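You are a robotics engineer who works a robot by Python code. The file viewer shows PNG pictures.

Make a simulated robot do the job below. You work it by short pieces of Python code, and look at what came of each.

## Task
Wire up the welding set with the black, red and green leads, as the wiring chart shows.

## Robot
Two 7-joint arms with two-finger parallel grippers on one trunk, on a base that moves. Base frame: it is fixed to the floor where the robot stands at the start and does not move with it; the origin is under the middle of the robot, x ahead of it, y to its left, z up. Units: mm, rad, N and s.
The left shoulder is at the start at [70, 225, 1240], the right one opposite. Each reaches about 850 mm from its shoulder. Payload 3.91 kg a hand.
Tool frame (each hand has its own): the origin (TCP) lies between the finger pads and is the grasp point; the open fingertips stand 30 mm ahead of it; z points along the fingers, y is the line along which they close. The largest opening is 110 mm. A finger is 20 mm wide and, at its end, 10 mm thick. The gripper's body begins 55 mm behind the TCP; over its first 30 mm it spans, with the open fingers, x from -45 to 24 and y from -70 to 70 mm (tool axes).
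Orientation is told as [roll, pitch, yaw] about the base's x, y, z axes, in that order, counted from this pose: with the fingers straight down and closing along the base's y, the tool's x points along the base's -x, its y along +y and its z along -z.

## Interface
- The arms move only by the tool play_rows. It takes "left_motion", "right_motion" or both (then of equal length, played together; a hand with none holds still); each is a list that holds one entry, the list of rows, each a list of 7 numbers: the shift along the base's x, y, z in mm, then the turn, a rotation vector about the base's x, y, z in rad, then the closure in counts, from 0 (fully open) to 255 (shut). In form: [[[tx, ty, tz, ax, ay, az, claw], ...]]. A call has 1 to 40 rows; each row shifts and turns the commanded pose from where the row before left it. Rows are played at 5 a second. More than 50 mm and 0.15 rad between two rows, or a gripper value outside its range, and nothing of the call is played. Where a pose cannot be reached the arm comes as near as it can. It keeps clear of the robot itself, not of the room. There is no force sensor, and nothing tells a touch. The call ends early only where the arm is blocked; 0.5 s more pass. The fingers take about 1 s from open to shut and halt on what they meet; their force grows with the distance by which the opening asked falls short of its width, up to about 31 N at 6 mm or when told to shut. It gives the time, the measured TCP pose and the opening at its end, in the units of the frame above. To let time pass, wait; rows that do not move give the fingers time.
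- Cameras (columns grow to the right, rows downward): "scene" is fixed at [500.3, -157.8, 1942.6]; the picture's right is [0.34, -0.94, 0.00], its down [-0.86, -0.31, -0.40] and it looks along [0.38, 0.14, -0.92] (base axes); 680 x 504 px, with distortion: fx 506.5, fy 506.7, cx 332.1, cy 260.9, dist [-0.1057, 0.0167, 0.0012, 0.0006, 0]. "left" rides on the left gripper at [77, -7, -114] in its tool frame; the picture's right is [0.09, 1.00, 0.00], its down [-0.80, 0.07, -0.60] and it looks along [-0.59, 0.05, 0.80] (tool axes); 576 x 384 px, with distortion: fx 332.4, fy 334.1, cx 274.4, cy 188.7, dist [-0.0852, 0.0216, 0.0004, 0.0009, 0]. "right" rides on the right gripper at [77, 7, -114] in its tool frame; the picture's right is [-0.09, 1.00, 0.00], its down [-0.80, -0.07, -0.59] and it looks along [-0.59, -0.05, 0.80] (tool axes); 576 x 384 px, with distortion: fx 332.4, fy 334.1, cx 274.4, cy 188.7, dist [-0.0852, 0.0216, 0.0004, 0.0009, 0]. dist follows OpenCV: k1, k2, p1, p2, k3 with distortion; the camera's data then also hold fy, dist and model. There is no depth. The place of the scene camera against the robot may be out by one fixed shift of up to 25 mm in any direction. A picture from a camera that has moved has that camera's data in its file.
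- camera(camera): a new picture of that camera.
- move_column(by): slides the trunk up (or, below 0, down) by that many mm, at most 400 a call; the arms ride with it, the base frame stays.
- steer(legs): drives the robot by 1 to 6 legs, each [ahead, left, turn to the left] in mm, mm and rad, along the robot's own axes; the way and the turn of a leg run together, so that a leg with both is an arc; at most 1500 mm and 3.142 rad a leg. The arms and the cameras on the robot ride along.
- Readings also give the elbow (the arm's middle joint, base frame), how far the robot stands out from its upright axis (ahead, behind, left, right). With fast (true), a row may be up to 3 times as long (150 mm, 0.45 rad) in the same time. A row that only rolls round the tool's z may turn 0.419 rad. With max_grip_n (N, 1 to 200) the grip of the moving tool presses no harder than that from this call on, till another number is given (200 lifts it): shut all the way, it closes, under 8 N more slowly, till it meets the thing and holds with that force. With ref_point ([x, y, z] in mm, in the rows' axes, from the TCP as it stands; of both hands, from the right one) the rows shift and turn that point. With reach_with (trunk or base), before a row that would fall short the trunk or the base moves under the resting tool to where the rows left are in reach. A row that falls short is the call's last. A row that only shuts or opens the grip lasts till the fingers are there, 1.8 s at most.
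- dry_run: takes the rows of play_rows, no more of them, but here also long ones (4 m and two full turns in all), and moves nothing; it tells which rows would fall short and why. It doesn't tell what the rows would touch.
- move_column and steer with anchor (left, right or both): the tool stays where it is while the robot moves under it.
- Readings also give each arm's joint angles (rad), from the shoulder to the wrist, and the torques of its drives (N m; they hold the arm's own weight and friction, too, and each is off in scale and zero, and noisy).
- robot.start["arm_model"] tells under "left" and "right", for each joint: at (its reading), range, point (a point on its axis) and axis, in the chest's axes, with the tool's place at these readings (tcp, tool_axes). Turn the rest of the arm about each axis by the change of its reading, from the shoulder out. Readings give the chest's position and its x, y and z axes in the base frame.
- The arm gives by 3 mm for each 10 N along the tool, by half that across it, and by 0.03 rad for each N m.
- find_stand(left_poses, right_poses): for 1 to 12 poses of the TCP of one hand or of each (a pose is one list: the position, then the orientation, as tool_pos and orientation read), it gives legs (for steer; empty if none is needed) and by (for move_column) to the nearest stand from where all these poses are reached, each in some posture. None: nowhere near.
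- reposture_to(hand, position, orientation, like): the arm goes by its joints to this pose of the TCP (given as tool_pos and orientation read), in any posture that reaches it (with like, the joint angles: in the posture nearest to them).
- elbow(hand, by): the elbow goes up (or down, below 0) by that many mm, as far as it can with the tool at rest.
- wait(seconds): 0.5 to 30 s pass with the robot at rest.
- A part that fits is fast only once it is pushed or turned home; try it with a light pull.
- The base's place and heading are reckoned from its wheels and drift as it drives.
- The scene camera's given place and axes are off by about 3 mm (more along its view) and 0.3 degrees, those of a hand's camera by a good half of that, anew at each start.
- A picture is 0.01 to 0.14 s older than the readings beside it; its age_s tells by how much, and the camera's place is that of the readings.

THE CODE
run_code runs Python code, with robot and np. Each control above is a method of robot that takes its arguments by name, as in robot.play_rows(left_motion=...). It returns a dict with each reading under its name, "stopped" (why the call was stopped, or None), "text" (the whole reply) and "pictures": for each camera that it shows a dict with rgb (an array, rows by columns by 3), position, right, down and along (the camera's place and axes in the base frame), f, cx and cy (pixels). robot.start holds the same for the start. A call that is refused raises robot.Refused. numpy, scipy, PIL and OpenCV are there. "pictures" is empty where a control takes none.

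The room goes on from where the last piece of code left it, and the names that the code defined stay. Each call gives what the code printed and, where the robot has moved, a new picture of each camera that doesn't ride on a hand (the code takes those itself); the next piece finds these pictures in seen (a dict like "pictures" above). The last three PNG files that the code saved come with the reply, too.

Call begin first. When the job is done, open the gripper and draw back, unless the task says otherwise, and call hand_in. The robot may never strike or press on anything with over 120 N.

Request:
begin()

```text
The code runs in /workdir/runs/start0.
t: 0.0
left_tool_pos: [419.1, 251.0, 1250.8]
left_orientation: [-0.001, 0.002, -0.001]
left_finger_gap: 110.0
left_joint angles: [-0.23, 2.555, 0.661, 1.831, -1.457, 0.963, 2.356]
left_joint torques: [12.63, 3.01, 4.63, -7.38, 0.05, -0.05, -0.09]
left_elbow: [144.9, 380.7, 1482.7]
right_tool_pos: [358.0, -115.7, 1256.2]
right_orientation: [0.001, 0.001, 0.001]
right_finger_gap: 110.0
right_joint angles: [2.761, 0.532, -1.976, 1.981, -1.461, 1.011, 2.859]
right_joint torques: [6.82, -0.84, 5.52, -8.2, -0.03, -0.03, -0.11]
right_elbow: [173.5, -363.1, 1487.0]
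trunk travel left (down, up): [-735.0, 205.0]
robot x, y, heading: [0.2, 1.8, -0.001]
stands out: [472.0, 265.0, 461.0, 433.0]
chest position: [3.7, 0.8, 1238.5]
chest axes: [[1.0, 0.0, -0.003], [0.0, 1.0, -0.0004], [0.003, 0.0004, 1.0]]
at 0 s; pictures: scene
```

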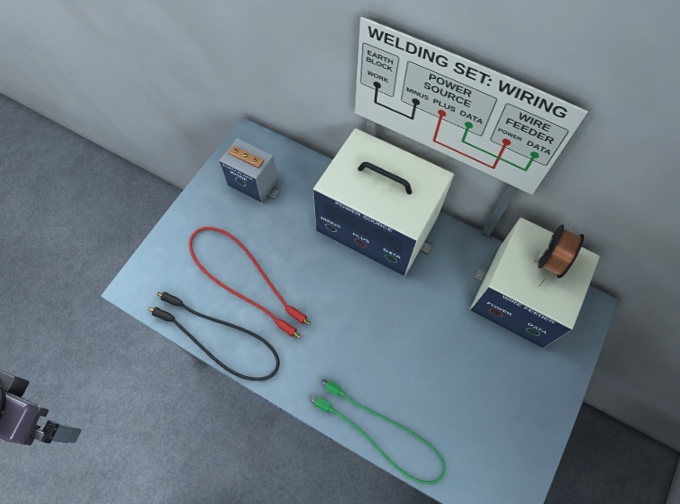

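```python
import numpy as np, cv2, json
from PIL import Image
print(robot.start.keys())
for k,v in robot.start.items():
    if k!='pictures': print(k, v)
p=robot.start['pictures']['scene']
print({k:v for k,v in p.items() if k!='rgb'})
Image.fromarray(p['rgb']).resize((2040,1512),Image.LANCZOS).save('scene_big.png')
for c in ['left','right']:
    r=robot.camera(camera=c)
    q=r['pictures'][c]
    print({k:v for k,v in q.items() if k!='rgb'})
    Image.fromarray(q['rgb']).save(c+'.png')
```

```text
dict_keys(['stopped', 'text', 't', 'left_tool_pos', 'left_orientation', 'left_finger_gap', 'left_joint angles', 'left_joint torques', 'left_elbow', 'right_tool_pos', 'right_orientation', 'right_finger_gap', 'right_joint angles', 'right_joint torques', 'right_elbow', 'trunk travel left (down, up)', 'robot x, y, heading', 'stands out', 'chest position', 'chest axes', 'pictures', 'arm_model'])
stopped None
text t: 0.0
left_tool_pos: [419.1, 251.0, 1250.8]
left_orientation: [-0.001, 0.002, -0.001]
left_finger_gap: 110.0
left_joint angles: [-0.23, 2.555, 0.661, 1.831, -1.457, 0.963, 2.356]
left_joint torques: [12.63, 3.01, 4.63, -7.38, 0.05, -0.05, -0.09]
left_elbow: [144.9, 380.7, 1482.7]
right_tool_pos: [358.0, -115.7, 1256.2]
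right_orientation: [0.001, 0.001, 0.001]
right_finger_gap: 110.0
right_joint angles: [2.761, 0.532, -1.976, 1.981, -1.461, 1.011, 2.859]
right_joint torques: [6.82, -0.84, 5.52, -8.2, -0.03, -0.03, -0.11]
right_elbow: [173.5, -363.1, 1487.0]
trunk travel left (down, up): [-735.0, 205.0]
robot x, y, heading: [0.2, 1.8, -0.001]
stands out: [472.0, 265.0, 461.0, 433.0]
chest position: [3.7, 0.8, 1238.5]
chest axes: [[1.0, 0.0, -0.003], [0.0, 1.0, -0.0004], [0.003, 0.0004, 1.0]]
t 0.0
left_tool_pos [419.1, 251.0, 1250.8]
left_orientation [-0.001, 0.002, -0.001]
left_finger_gap 110.0
left_joint angles [-0.23, 2.555, 0.661, 1.831, -1.457, 0.963, 2.356]
left_joint torques [12.63, 3.01, 4.63, -7.38, 0.05, -0.05, -0.09]
left_elbow [144.9, 380.7, 1482.7]
right_tool_pos [358.0, -115.7, 1256.2]
right_orientation [0.001, 0.001, 0.001]
right_finger_gap 110.0
right_joint angles [2.761, 0.532, -1.976, 1.981, -1.461, 1.011, 2.859]
right_joint torques [6.82, -0.84, 5.52, -8.2, -0.03, -0.03, -0.11]
right_elbow [173.5, -363.1, 1487.0]
trunk travel left (down, up) [-735.0, 205.0]
robot x, y, heading [0.2, 1.8, -0.001]
stands out [472.0, 265.0, 461.0, 433.0]
chest position [3.7, 0.8, 1238.5]
chest axes [[1.0, 0.0, -0.003], [0.0, 1.0, -0.0004], [0.003, 0.0004, 1.0]]
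arm_model {'left': {'at': [-0.23108, 2.55499, 0.66183, 1.83102, -1.457, 0.9636, 2.35654], 'range': [[-1.15192, 2.96706], [-0.40143, 2.56563], [-2.56563, 2.56563], [0.03491, 2.51327], [-1.46608, 1.46608], [-2.00713, 2.00713], [-3.00197, 3.00197]], 'point': [[66.2, 154.5, 0.5], [66.2, 224.5, 0.5], [83.2, 274.3, 73.5], [139.6, 380.2, 247.0], [366.6, 206.7, 246.1], [410.4, 250.3, 203.5], [410.7, 250.3, 148.5]], 'axis': [[0.0, -1.0, -0.0004], [0.9741, 0.0001, -0.226], [-0.1882, -0.5532, -0.8115], [0.5, 0.6572, -0.564], [-0.3994, -0.4028, -0.8235], [-0.7067, 0.7075, -0.0033], [-0.0052, -0.0004, 1.0]], 'slides': [False, False, False, False, False, False, False], 'tcp': [411.4, 250.3, 13.5], 'tool_axes': [[-1.0, 0.0001, -0.0052], [0.0001, 1.0, 0.0004], [0.0052, 0.0004, -1.0]]}, 'right': {'at': [2.76198, 0.5318, -1.97571, 1.98043, -1.46119, 1.01072, 2.85885], 'range': [[-1.15192, 2.96706], [-0.40143, 2.56563], [-2.56563, 2.56563], [0.03491, 2.51327], [-1.46608, 1.46608], [-2.00713, 2.00713], [-3.00197, 3.00197]], 'point': [[66.2, -155.5, 0.3], [66.2, -225.5, 0.3], [94.8, -271.2, 72.4], [172.1, -361.9, 246.5], [286.8, -100.3, 248.0], [348.0, -117.9, 208.5], [348.4, -117.8, 153.5]], 'axis': [[0.0, -1.0, -0.0004], [0.9299, 0.0002, -0.3678], [0.317, -0.5074, 0.8013], [-0.7812, 0.3394, 0.524], [0.505, -0.15, 0.85], [0.2794, 0.9602, 0.0034], [0.006, 0.0018, -1.0]], 'slides': [False, False, False, False, False, False, False], 'tcp': [349.2, -117.6, 18.5], 'tool_axes': [[-1.0, 0.0005, -0.006], [0.0005, 1.0, 0.0018], [0.006, 0.0018, -1.0]]}}
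{'position': array([ 500.3, -157.8, 1942.6]), 'right': array([ 0.3384, -0.941 ,  0.    ]), 'down': array([-0.8627, -0.3102, -0.3995]), 'along': array([ 0.3759,  0.1352, -0.9167]), 'f': 506.5, 'cx': 332.1, 'cy': 260.9, 'fy': 506.7, 'dist': array([-0.1057,  0.0167,  0.0012,  0.0006,  0.    ]), 'model': 'radial', 'age_s': 0.104}
{'position': array([ 342.5,  243.6, 1365.4]), 'right': array([-8.680e-02,  9.962e-01,  9.000e-04]), 'down': array([0.8009, 0.0693, 0.5946]), 'along': array([ 0.5923,  0.0524, -0.804 ]), 'f': 332.4, 'cx': 274.4, 'cy': 188.7, 'fy': 334.1, 'dist': array([-0.0852,  0.0216,  0.0004,  0.0009,  0.    ]), 'model': 'radial', 'age_s': 0.09}
{'position': array([ 278.8, -109.4, 1369.7]), 'right': array([9.01e-02, 9.96e-01, 5.00e-04]), 'down': array([ 0.8015, -0.0727,  0.5935]), 'along': array([ 0.5912, -0.053 , -0.8048]), 'f': 332.4, 'cx': 274.4, 'cy': 188.7, 'fy': 334.1, 'dist': array([-0.0852,  0.0216,  0.0004,  0.0009,  0.    ]), 'model': 'radial', 'age_s': 0.09}
at 0 s; pictures: left.png, right.png
```

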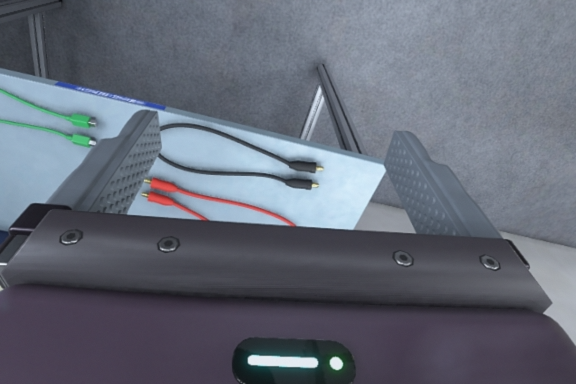

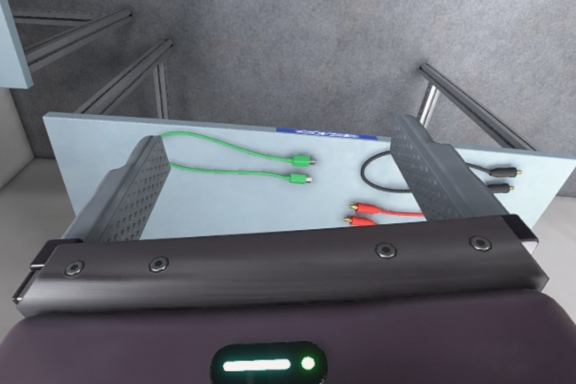

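View /workdir/runs/start0/scene_big.png

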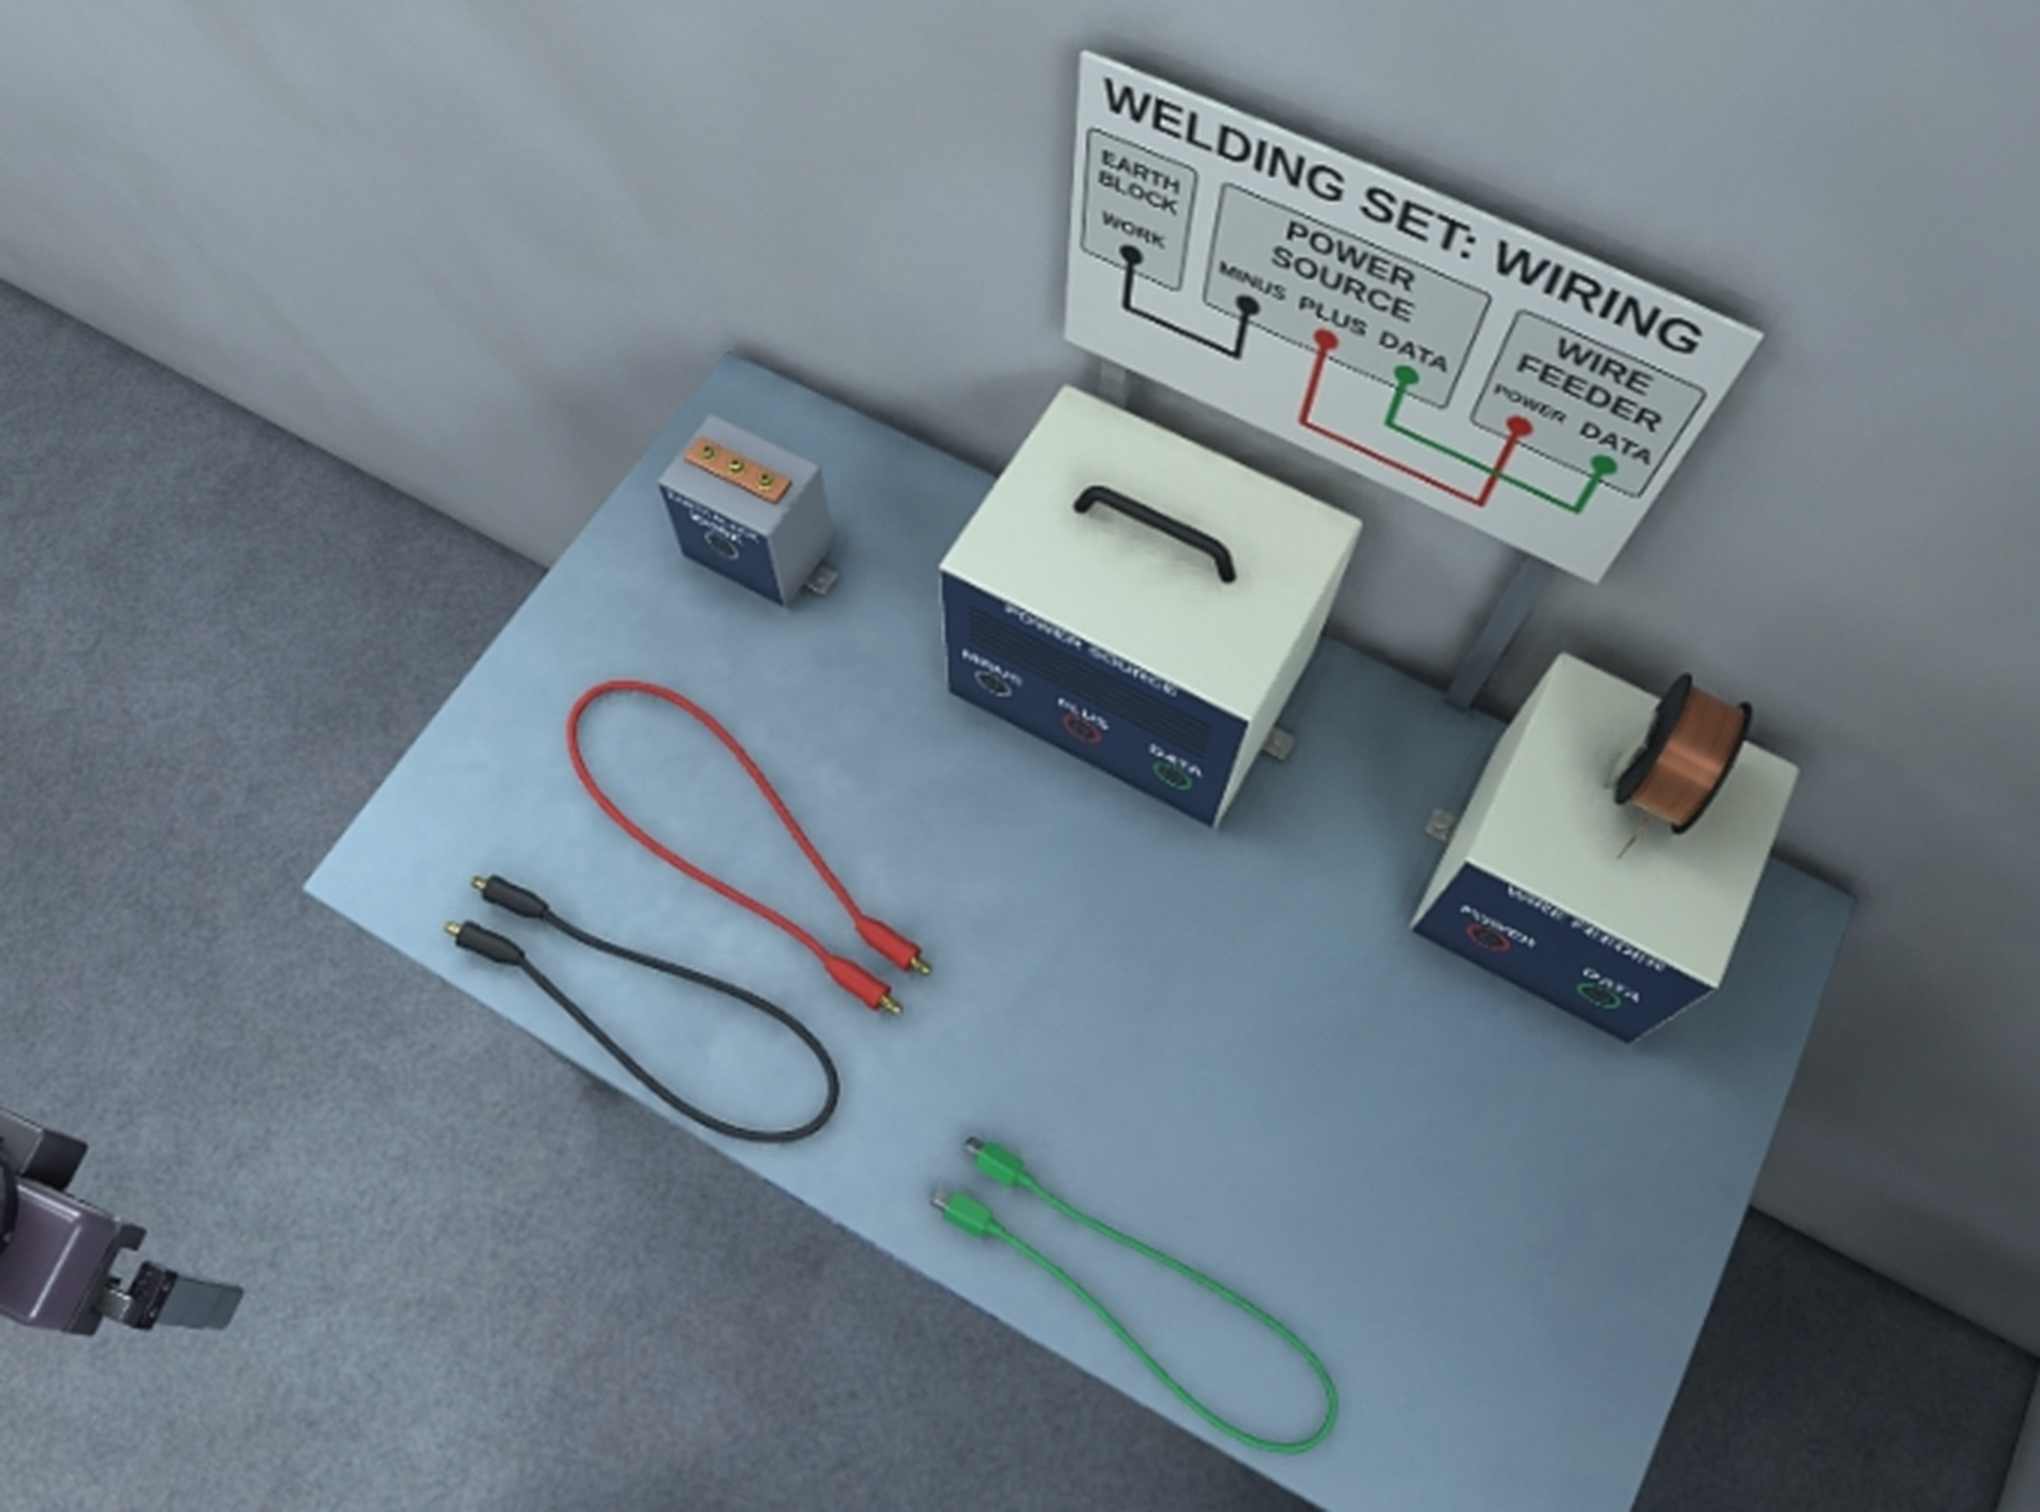

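```python
lib = r'''
import numpy as np, cv2, pickle
from PIL import Image, ImageDraw
from scipy.spatial.transform import Rotation as Rot
from scipy.optimize import least_squares
R0=np.diag([-1.,1,-1])
def K(p): return np.array([[p['f'],0,p['cx']],[0,p['fy'],p['cy']],[0,0,1.]])
def camR(p):
    M=np.array([p['right'],p['down'],p['along']],float).T
    u,s,vt=np.linalg.svd(M); return u@vt
def ray(p,uv):
    n=cv2.undistortPointsIter(np.array([[uv]],float),K(p),np.array(p['dist'],float),None,None,(3,100,1e-9))[0,0]
    d=camR(p)@np.array([n[0],n[1],1.]); return np.array(p['position'],float),d/np.linalg.norm(d)
def proj(p,X):
    X=np.atleast_2d(np.array(X,float)); Xc=(X-p['position'])@camR(p)
    uv,_=cv2.projectPoints(Xc.reshape(-1,1,3),np.zeros(3),np.zeros(3),K(p),np.array(p['dist'],float))
    return uv.reshape(-1,2)
def onz(p,uv,z):
    o,d=ray(p,uv); return o+d*(z-o[2])/d[2]
def onplane(p,uv,P,n):
    o,d=ray(p,uv); return o+d*np.dot(np.array(P)-o,n)/np.dot(d,n)
def tri(obs):
    A=np.zeros((3,3));b=np.zeros(3);rs=[]
    for p,uv in obs:
        o,d=ray(p,uv);M=np.eye(3)-np.outer(d,d);A+=M;b+=M@o;rs.append((o,M))
    X=np.linalg.solve(A,b)
    return X,[round(float(np.linalg.norm(M@(X-o))),2) for o,M in rs]
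def ori2R(o): return Rot.from_euler('xyz',o).as_matrix()@R0
def R2ori(R): return Rot.from_matrix(R@R0.T).as_euler('xyz')
def crop(p,box,s,name=None,flip=False,grid=0,gamma=1.0):
    img=p['rgb'] if isinstance(p,dict) else p
    if gamma!=1.0: img=(255*(img/255.)**gamma).astype(np.uint8)
    x0,y0,x1,y1=[int(v) for v in box]
    im=Image.fromarray(img).crop((x0,y0,x1,y1)).resize((int((x1-x0)*s),int((y1-y0)*s)),Image.BICUBIC)
    if grid:
        d=ImageDraw.Draw(im)
        for x in range((x0//grid+1)*grid,x1,grid):
            d.line([((x-x0+.5)*s,0),((x-x0+.5)*s,8)],fill=(255,255,0)); d.text(((x-x0+.5)*s+2,8),str(x),fill=(255,255,0))
        for y in range((y0//grid+1)*grid,y1,grid):
            d.line([(0,(y-y0+.5)*s),(8,(y-y0+.5)*s)],fill=(255,255,0)); d.text((10,(y-y0+.5)*s-5),str(y),fill=(255,255,0))
    if flip: im=im.rotate(180)
    if name: im.save(name)
    return im
'''
open('lib.py','w').write(lib); exec(lib)
np.set_printoptions(precision=3,suppress=True,linewidth=160)
S0=robot.start['pictures']['scene']
L0=robot.camera(camera='left')['pictures']['left']; Rr0=robot.camera(camera='right')['pictures']['right']
print('corner',tri([(S0,(101.3,295.7)),(L0,(385,166))]))
print('black tip a',tri([(S0,(149,309)),(L0,(323,168)),(Rr0,(522,172))]))
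print('black tip b',tri([(S0,(158,293.5)),(L0,(319,185)),(Rr0,(514,188))]))
print('green tip a',tri([(S0,(310.5,398)),(L0,(96,122)),(Rr0,(315,161))]))
print('green tip b',tri([(S0,(322,380.5)),(L0,(96,142)),(Rr0,(311,180))]))
crop(Rr0,(250,100,400,160),8,'a.png',flip=True)
crop(L0,(40,60,190,130),8,'b.png',flip=True)
```

```text
corner (array([690.299, 508.553, 792.646]), [5.55, 5.55])
black tip a (array([697.372, 376.457, 806.603]), [3.8, 4.25, 2.87])
black tip b (array([741.11 , 375.592, 803.829]), [3.23, 3.76, 2.62])
green tip a (array([633.547, -60.64 , 807.674]), [7.41, 6.31, 2.01])
green tip b (array([678.165, -70.586, 806.913]), [7.36, 7.28, 1.78])
at 0 s; pictures: a.png, b.png
```

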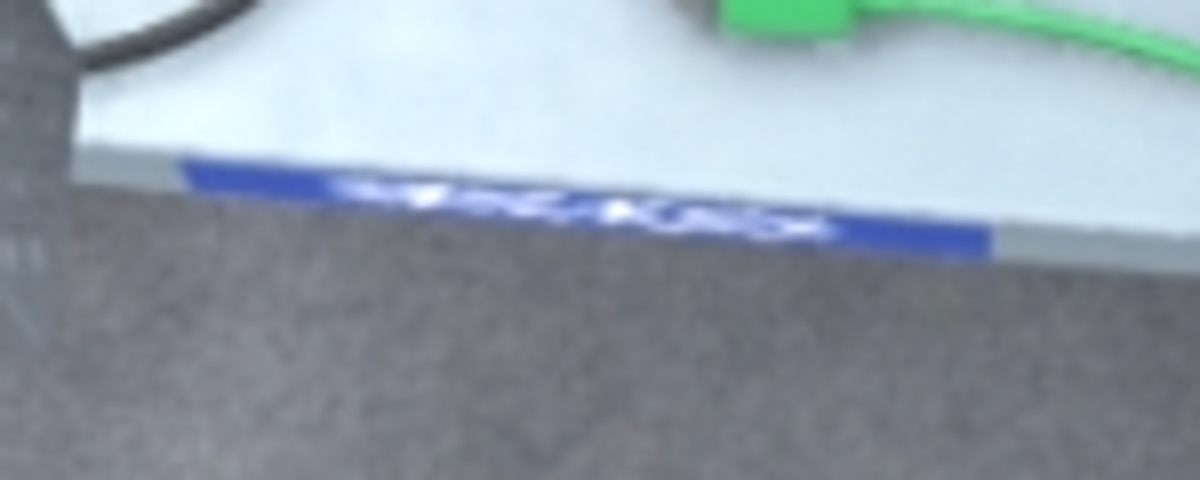

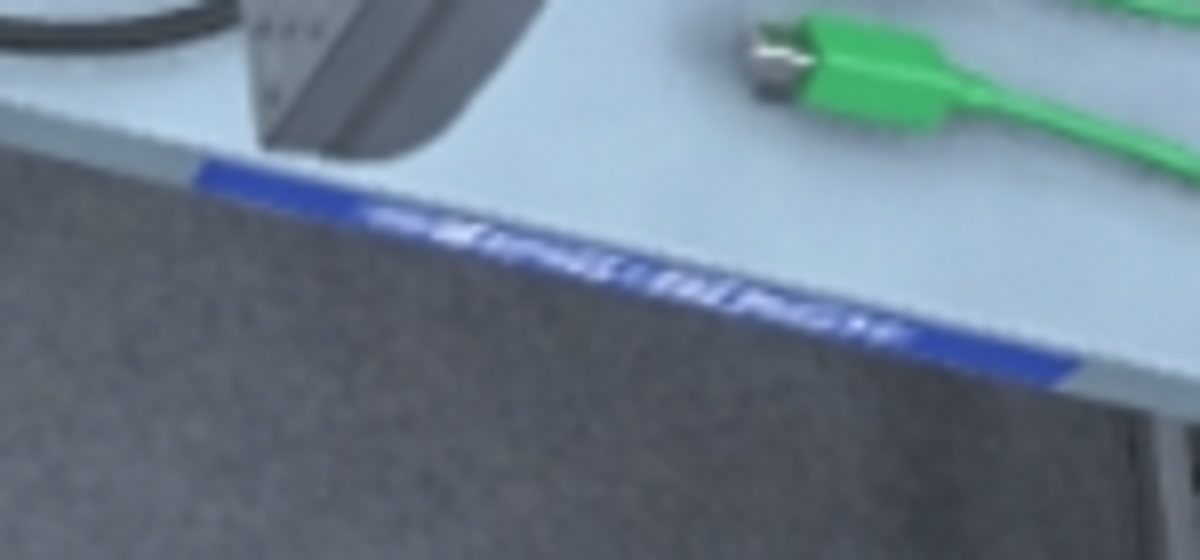

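```python
zt=795
for n,uv in dict(cFL=(304,888),cBL=(728,352),cBR=(1857,897),frontedge=(1320,1511),rightedge=(1632,1511),
  earthL=(686,555),earthR=(785,605),earthBack=(832,548),psL=(949,692),psR=(1216,827),wfL=(1411,927),wfR=(1631,1044),
  redA=(930,968),redAb=(860,920),redB=(900,1010),redBb=(828,960),redloop=(590,690),
  blkA=(472,880),blkAb=(548,912),blkB=(445,927),blkBb=(525,960),blkloop=(835,1095),
  gA=(967,1142),gAb=(1030,1180),gB=(932,1195),gBb=(1000,1232),gloop=(1325,1435)).items():
    u=(np.array(uv)+.5)/3-.5
    print(n,onz(S0,u,zt+(10 if n[:3] in('red','blk') or n[0]=='g' else 0)))
def onface(uv,a,b):
    A=onz(S0,(np.array(a)+.5)/3-.5,zt);B=onz(S0,(np.array(b)+.5)/3-.5,zt)
    n=np.cross(B-A,[0,0,1]);n/=np.linalg.norm(n)
    return onplane(S0,(np.array(uv)+.5)/3-.5,A,n),n,np.degrees(np.arctan2(-n[1],-n[0]))
print('WORK',onface((721,545),(686,555),(785,605)),onface((660,483),(686,555),(785,605)))
for n,uv in dict(MINUS=(993,684),PLUS=(1081,728),DATA=(1171,775),top=(941,567),top2=(1250,720)).items(): print(n,onface(uv,(949,692),(1216,827)))
for n,uv in dict(POWER=(1487,937),DATA=(1599,995),top=(1466,860),top2=(1718,988)).items(): print(n,onface(uv,(1411,927),(1631,1044)))
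```

```text
cFL [691.58  514.166 795.   ]
cBL [1306.79   405.435  795.   ]
cBR [1115.452 -690.176  795.   ]
frontedge [ 526.642 -387.415  795.   ]
rightedge [ 596.124 -599.225  795.   ]
earthL [1085.915  346.891  795.   ]
earthR [1068.175  243.19   795.   ]
earthBack [1135.958  226.765  795.   ]
psL [1036.714   78.577  795.   ]
psR [ 995.025 -169.364  795.   ]
wfL [ 965.366 -341.164  795.   ]
wfR [ 929.978 -529.573  795.   ]
redA [802.213   6.358 805.   ]
redAb [820.14   72.103 805.   ]
redB [763.006  16.195 805.   ]
redBb [781.195  83.458 805.   ]
redloop [931.595 363.837 805.   ]
blkA [744.228 379.577 805.   ]
blkAb [741.217 308.784 805.   ]
blkB [701.11  381.824 805.   ]
blkBb [699.034 308.398 805.   ]
blkloop [684.811  38.557 805.   ]
gA [685.603 -67.14  805.   ]
gAb [ 675.038 -120.531  805.   ]
gB [640.27  -56.361 805.   ]
gBb [ 632.134 -112.402  805.   ]
gloop [ 575.785 -374.922  805.   ]
WORK (array([1077.786,  299.372,  848.203]), array([-0.986,  0.169,  0.   ]), np.float64(-9.70802245832855)) (array([1086.187,  348.481,  904.931]), array([-0.986,  0.169,  0.   ]), np.float64(-9.70802245832855))
MINUS (array([1029.597,   36.249,  850.442]), array([-0.986,  0.166,  0.   ]), np.float64(-9.544583238403883))
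PLUS (array([1016.248,  -43.141,  850.53 ]), array([-0.986,  0.166,  0.   ]), np.float64(-9.544583238403883))
DATA (array([1002.866, -122.731,  847.349]), array([-0.986,  0.166,  0.   ]), np.float64(-9.544583238403883))
top (array([1036.726,   78.648,  995.091]), array([-0.986,  0.166,  0.   ]), np.float64(-9.544583238403883))
top2 (array([ 995.423, -166.997,  991.819]), array([-0.986,  0.166,  0.   ]), np.float64(-9.544583238403883))
POWER (array([ 956.146, -390.254,  846.9  ]), array([-0.983,  0.185,  0.   ]), np.float64(-10.637646293839571))
DATA (array([ 939.027, -481.393,  848.959]), array([-0.983,  0.185,  0.   ]), np.float64(-10.637646293839571))
top (array([ 965.177, -342.171,  947.445]), array([-0.983,  0.185,  0.   ]), np.float64(-10.637646293839571))
top2 (array([ 929.962, -529.657,  952.876]), array([-0.983,  0.185,  0.   ]), np.float64(-10.637646293839571))
at 0 s; pictures: none, as the robot has not moved
```

```python
lib2 = r'''
ST={'r':robot.start}
CLAW={'left':0,'right':0}
def upd(r):
    ST['r']=r
    if r.get('stopped'): print('STOPPED:',r['stopped'])
    return r
def pose(h):
    r=ST['r']; return np.array(r[h+'_tool_pos'],float),ori2R(r[h+'_orientation'])
def show(h=None):
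    r=ST['r']
    for k in ([h] if h else ['left','right']):
        print(k,r[k+'_tool_pos'],r[k+'_orientation'],'gap',r[k+'_finger_gap'],'q',r[k+'_joint angles'],'elbow',r[k+'_elbow'])
    print('t',r['t'],'base',r['robot x, y, heading'],'chest',r['chest position'],'out',r['stands out'])
def mkrows(p0,Ra,p1,Rb,claw,step=30,rstep=0.1,n=None):
    dp=np.array(p1,float)-p0; rv=Rot.from_matrix(Rb@Ra.T).as_rotvec()
    if n is None: n=max(1,int(np.ceil(max(np.linalg.norm(dp)/step,np.linalg.norm(rv)/rstep))))
    return [[float(v) for v in list(dp/n)+list(rv/n)]+[claw] for i in range(n)]
def play(h,rows,**kw):
    r=None
    for i in range(0,len(rows),40):
        r=upd(robot.play_rows(**{h+'_motion':[rows[i:i+40]]},**kw))
        CLAW[h]=rows[min(i+40,len(rows))-1][6]
        if r.get('stopped'): break
    return r
def goto(h,p=None,R=None,step=30,rstep=0.1,claw=None,**kw):
    p0,Ra=pose(h)
    if p is None: p=p0
    if R is None: R=Ra
    r=play(h,mkrows(p0,Ra,p,R,CLAW[h] if claw is None else claw,step,rstep),**kw)
    p1,Rb=pose(h)
    e=p1-p; er=Rot.from_matrix(Rb@R.T).as_rotvec()
    if np.linalg.norm(e)>3 or np.linalg.norm(er)>0.02: print('goto err',h,e,er)
    return r
def dry(h,wps):
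    p0,Ra=pose(h); rows=[]
    for p,R in wps:
        rows+=mkrows(p0,Ra,p,R,CLAW[h],n=1); p0,Ra=np.array(p,float),R
    r=robot.dry_run(**{h+'_motion':[rows]}); return r['text']
PICS={}
def cam(c,name=None):
    r=robot.camera(camera=c); p=r['pictures'][c]
    if 'left_tool_pos' in r: ST['r']=r
    p=dict(p); 
    if c!='scene': p['tcp'],p['R']=pose(c)
    p['state']={k:v for k,v in ST['r'].items() if k not in('pictures','text','arm_model')}
    if name: PICS[name]=p
    return p
def save(p,name,s=2,flip=True,gamma=1.0):
    h,w=p['rgb'].shape[:2]; crop(p,(0,0,w,h),s,name,flip=flip,gamma=gamma)
def Rx(a): return Rot.from_rotvec([a,0,0]).as_matrix()
def Ry(a): return Rot.from_rotvec([0,a,0]).as_matrix()
def Rz(a): return Rot.from_rotvec([0,0,a]).as_matrix()
rad=np.radians
'''
open('lib2.py','w').write(lib2); exec(lib2)
r=robot.camera(camera='right'); print(r.keys())
p,R=pose('right')
print(dry('right',[(p+[30,-60,0],Ry(0.55)@R0)]))
```

```text
dict_keys(['stopped', 'text', 'taken', 'pictures'])
right hand would fall short: row 1 (row 1: joint 3, 5 at its end (1 is at the shoulder); short by 24.0 mm and 0.192 rad; the last pose is in reach with the trunk moved by 100.0 mm; with reach_with the robot looks for a place from which the rows are in reach)
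at 0 s; pictures: scene
```

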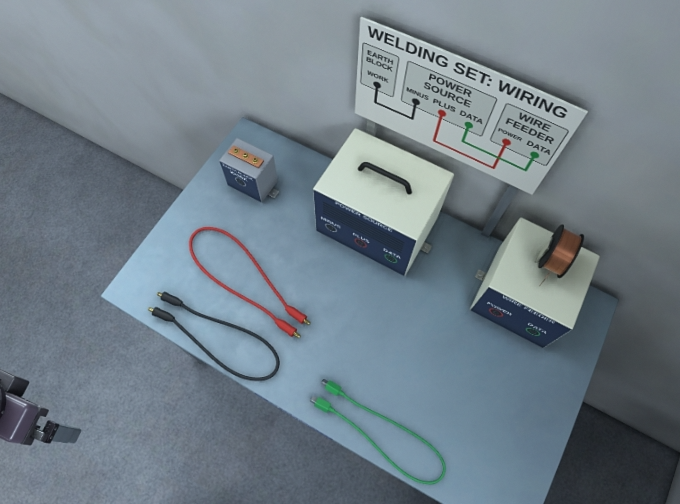

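```python
p,R=pose('right')
T=np.array([370,-180,1020.])
t=dry('right',[(T,Ry(0.45)@R0)]); print(t)
if 'fall short' not in t:
    goto('right',T,Ry(0.45)@R0); show()
    save(cam('right'),'a.png')
```

```text
every row is in reach
left [418.8, 252.2, 1250.4] [-0.001, 0.002, -0.001] gap 110.0 q [-0.227, 2.553, 0.661, 1.833, -1.461, 0.965, 2.354] elbow [142.5, 383.2, 1484.5]
right [367.6, -180.0, 1018.3] [-0.002, 0.446, 0.0] gap 110.0 q [2.236, 0.562, -2.334, 1.953, -1.208, 0.798, 2.747] elbow [285.9, -371.5, 1387.7]
t 2.5 base [0.2, 1.8, -0.001] chest [4.8, 1.4, 1238.7] out [510.0, 265.0, 461.0, 449.0]
at 2 s; pictures: scene, a.png
```

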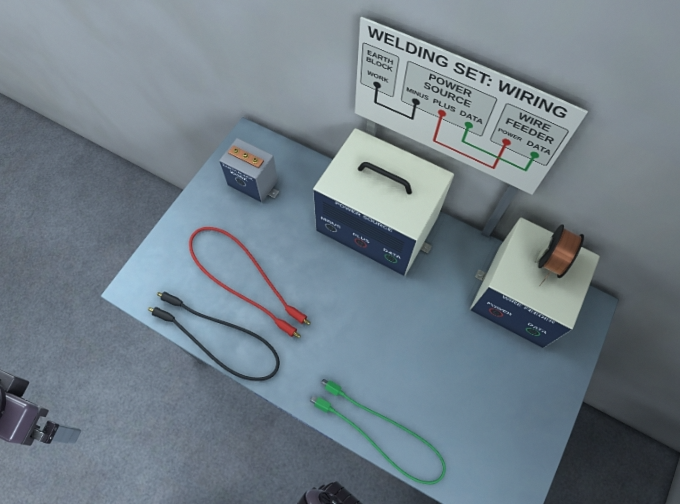

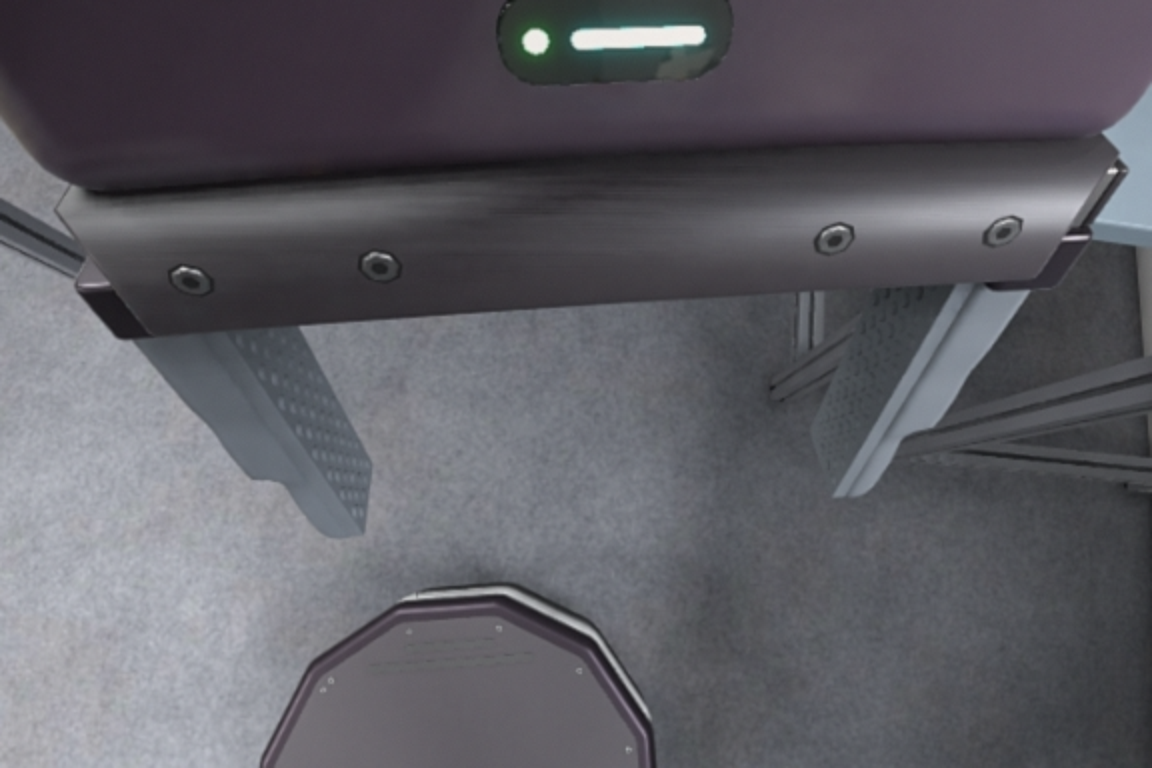

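```python
pb=cam('right')
def unflip(uv,s=2): return (575-((uv[0]+.5)/s-.5),383-((uv[1]+.5)/s-.5))
for z in (0,100,250): print(z,onz(pb,unflip((480,585)),z))
print('leg',onz(pb,unflip((775,398)),0),'leg2',onz(pb,unflip((900,450)),0),onz(pb,unflip((1140,485)),0))
for z in (750,795,900): print(z,onz(Rr0,(25,85),z),onz(Rr0,(13,0),z),onz(Rr0,(0,84),z))
print(onz(Rr0,(43,117),795), onz(Rr0,(130,12),0), onz(Rr0,(170,42),0), onz(Rr0,(422,66),0))
```

```text
0 [250.768  -4.08    0.   ]
100 [259.212 -18.659 100.   ]
250 [271.877 -40.526 250.   ]
leg [ 531.01  -542.869    0.   ] leg2 [ 420.333 -761.971    0.   ] [  316.019 -1229.139     0.   ]
750 [ 438.043 -616.815  750.   ] [ 293.912 -561.928  750.   ] [ 429.738 -668.029  750.   ]
795 [ 426.48  -579.969  795.   ] [ 292.815 -529.067  795.   ] [ 418.778 -627.464  795.   ]
900 [ 399.498 -493.994  900.   ] [ 290.254 -452.392  900.   ] [ 393.203 -532.812  900.   ]
[ 490.375 -576.166  795.   ] [ 410.922 -670.505    0.   ] [ 535.609 -545.446    0.   ] [717.786 461.141  -0.   ]
at 2 s; pictures: none, as the robot has not moved
```

```python
goto('right',[400,-200,1100.],R0)
r=upd(robot.steer(legs=[[0,0,-0.171],[260,85,0]]))
show()
save(cam('right'),'a.png'); save(cam('left'),'b.png')
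```

```text
left [724.5, 216.6, 1249.4] [-0.001, 0.003, -0.169] gap 110.0 q [-0.222, 2.552, 0.663, 1.838, -1.463, 0.967, 2.356] elbow [472.9, 389.5, 1485.3]
right [629.6, -226.5, 1101.7] [0.005, 0.005, -0.167] gap 110.0 q [2.548, 0.775, -2.264, 2.159, -1.257, 0.574, 2.806] elbow [399.4, -416.6, 1418.8]
t 6.7 base [264.1, 35.6, -0.166] chest [275.6, 36.8, 1239.0] out [474.0, 265.0, 463.0, 499.0]
at 7 s; pictures: scene, a.png, b.png
```

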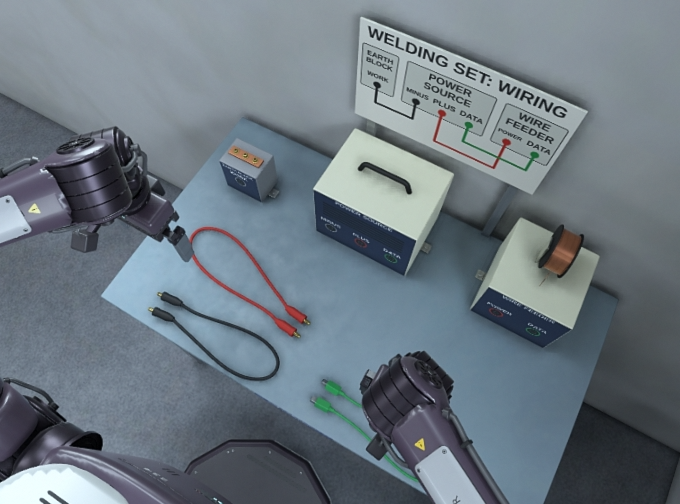

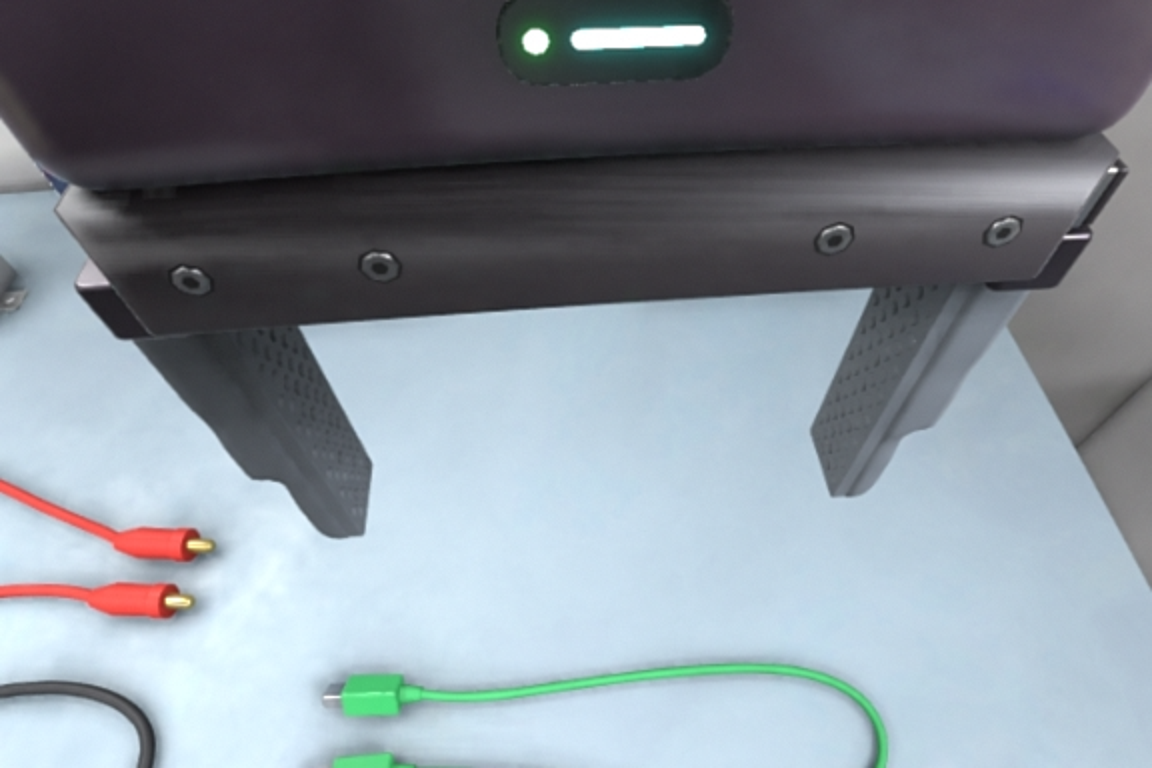

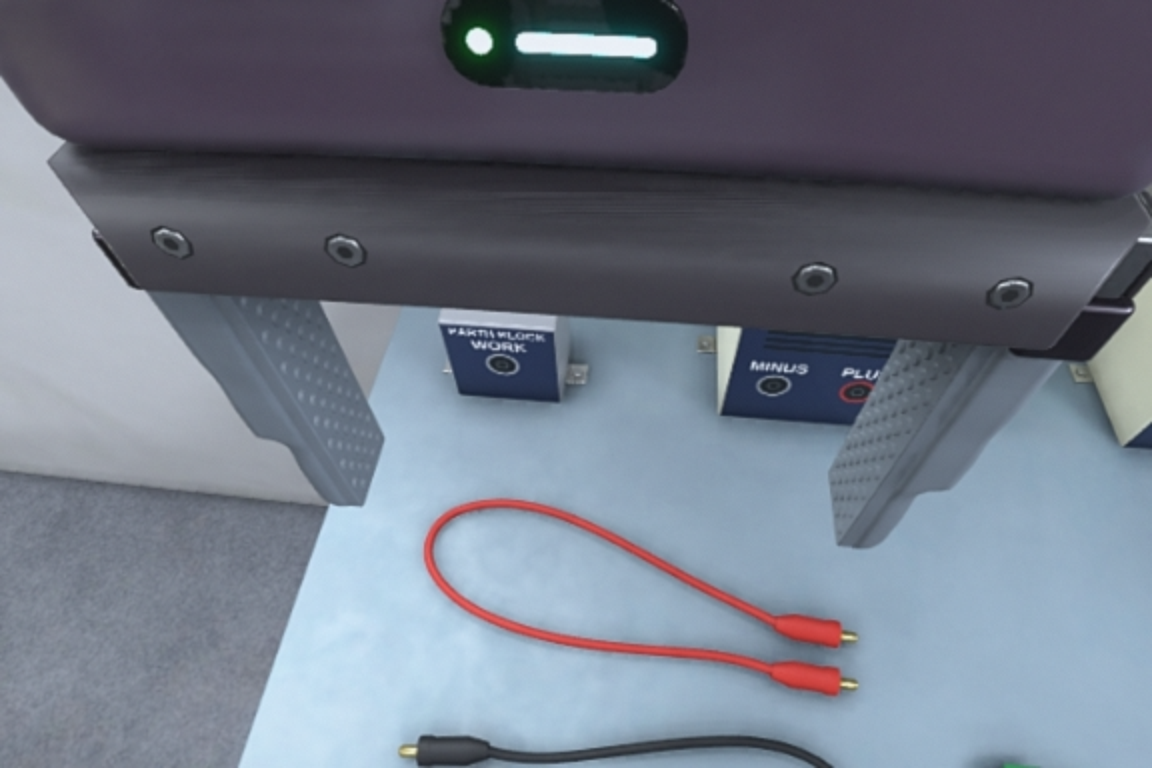

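```python
TH=-0.170
def W(u,v,z): return Rz(TH)@np.array([u,v,z],float)
def Tf(X): return np.array(X,float)@Rz(TH)
def Rt(yaw=0,pitch=0,roll=0):
    "yaw about z (deg, from table axis), pitch forward (deg), roll about the plug's axis (deg)"
    return Rz(TH+rad(yaw))@Rx(rad(roll))@Ry(-rad(pitch))@R0
def where(h):
    p,R=pose(h); Rl=Rz(-TH)@R@R0.T
    e=Rot.from_matrix(Rl).as_euler('ZXY',degrees=True)
    return Tf(p),np.array([e[0],-e[2],e[1]])
upd(robot.move_column(by=-80)); show()
wps=[(W(790,140,900),Rt(0,0))]
print(dry('right',wps))
wps=[(W(700,30,900),Rt(0,0))]
print(dry('right',wps))
```

```text
left [721.8, 216.2, 1171.3] [0.0, 0.001, -0.17] gap 110.0 q [-0.227, 2.557, 0.658, 1.831, -1.456, 0.967, 2.356] elbow [471.4, 387.2, 1406.9]
right [627.8, -228.3, 1022.0] [0.007, 0.004, -0.167] gap 110.0 q [2.545, 0.773, -2.265, 2.15, -1.257, 0.572, 2.801] elbow [401.0, -412.8, 1340.8]
t 8.2 base [264.1, 35.6, -0.166] chest [269.7, 35.6, 1160.0] out [471.0, 265.0, 460.0, 501.0]
every row is in reach
every row is in reach
at 8 s; pictures: scene
```

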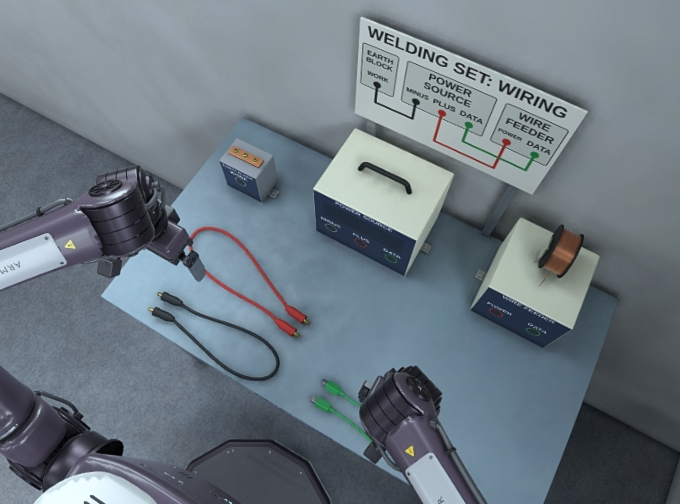

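```python
goto('right',W(670,20,875),Rt(0,0)); p=cam('right','g1'); save(p,'a.png')
goto('right',W(775,120,875),Rt(0,0)); p=cam('right','r1'); save(p,'b.png'); show()
```

```text
left [721.8, 214.9, 1168.4] [0.0, 0.002, -0.17] gap 110.0 q [-0.223, 2.557, 0.66, 1.834, -1.457, 0.969, 2.356] elbow [471.3, 387.7, 1401.7]
right [785.6, -13.5, 877.0] [0.0, 0.002, -0.167] gap 110.0 q [1.782, -0.021, -1.955, 1.223, -1.272, 0.326, 2.824] elbow [594.5, -222.7, 1212.9]
t 12.3 base [264.1, 35.6, -0.166] chest [271.8, 38.7, 1157.8] out [567.0, 265.0, 461.0, 285.0]
at 12 s; pictures: scene, a.png, b.png
```

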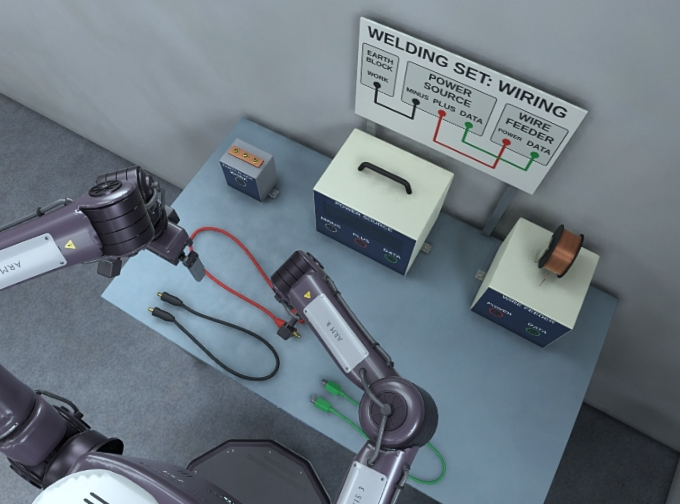

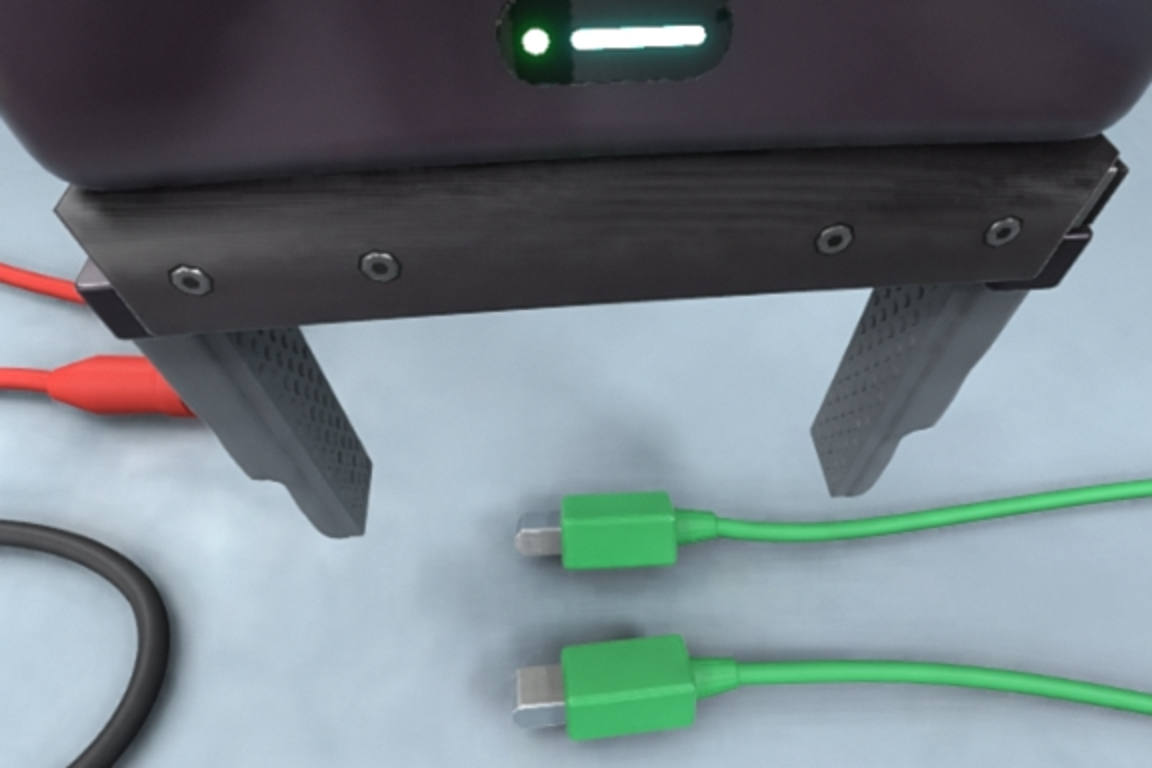

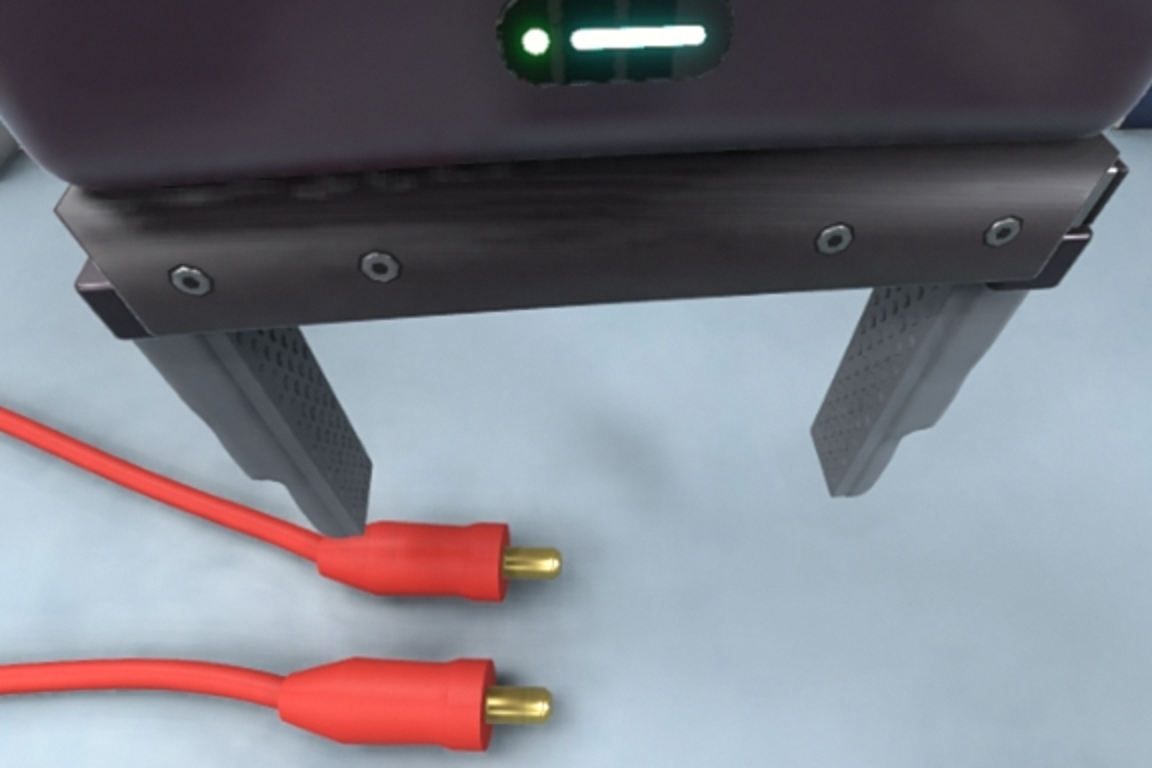

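```python
crop(PICS['g1'],(195,0,335,150),8,'a.png',flip=True)
crop(PICS['r1'],(280,0,450,135),7,'b.png',flip=True)
```

```text
at 12 s; pictures: a.png, b.png
```

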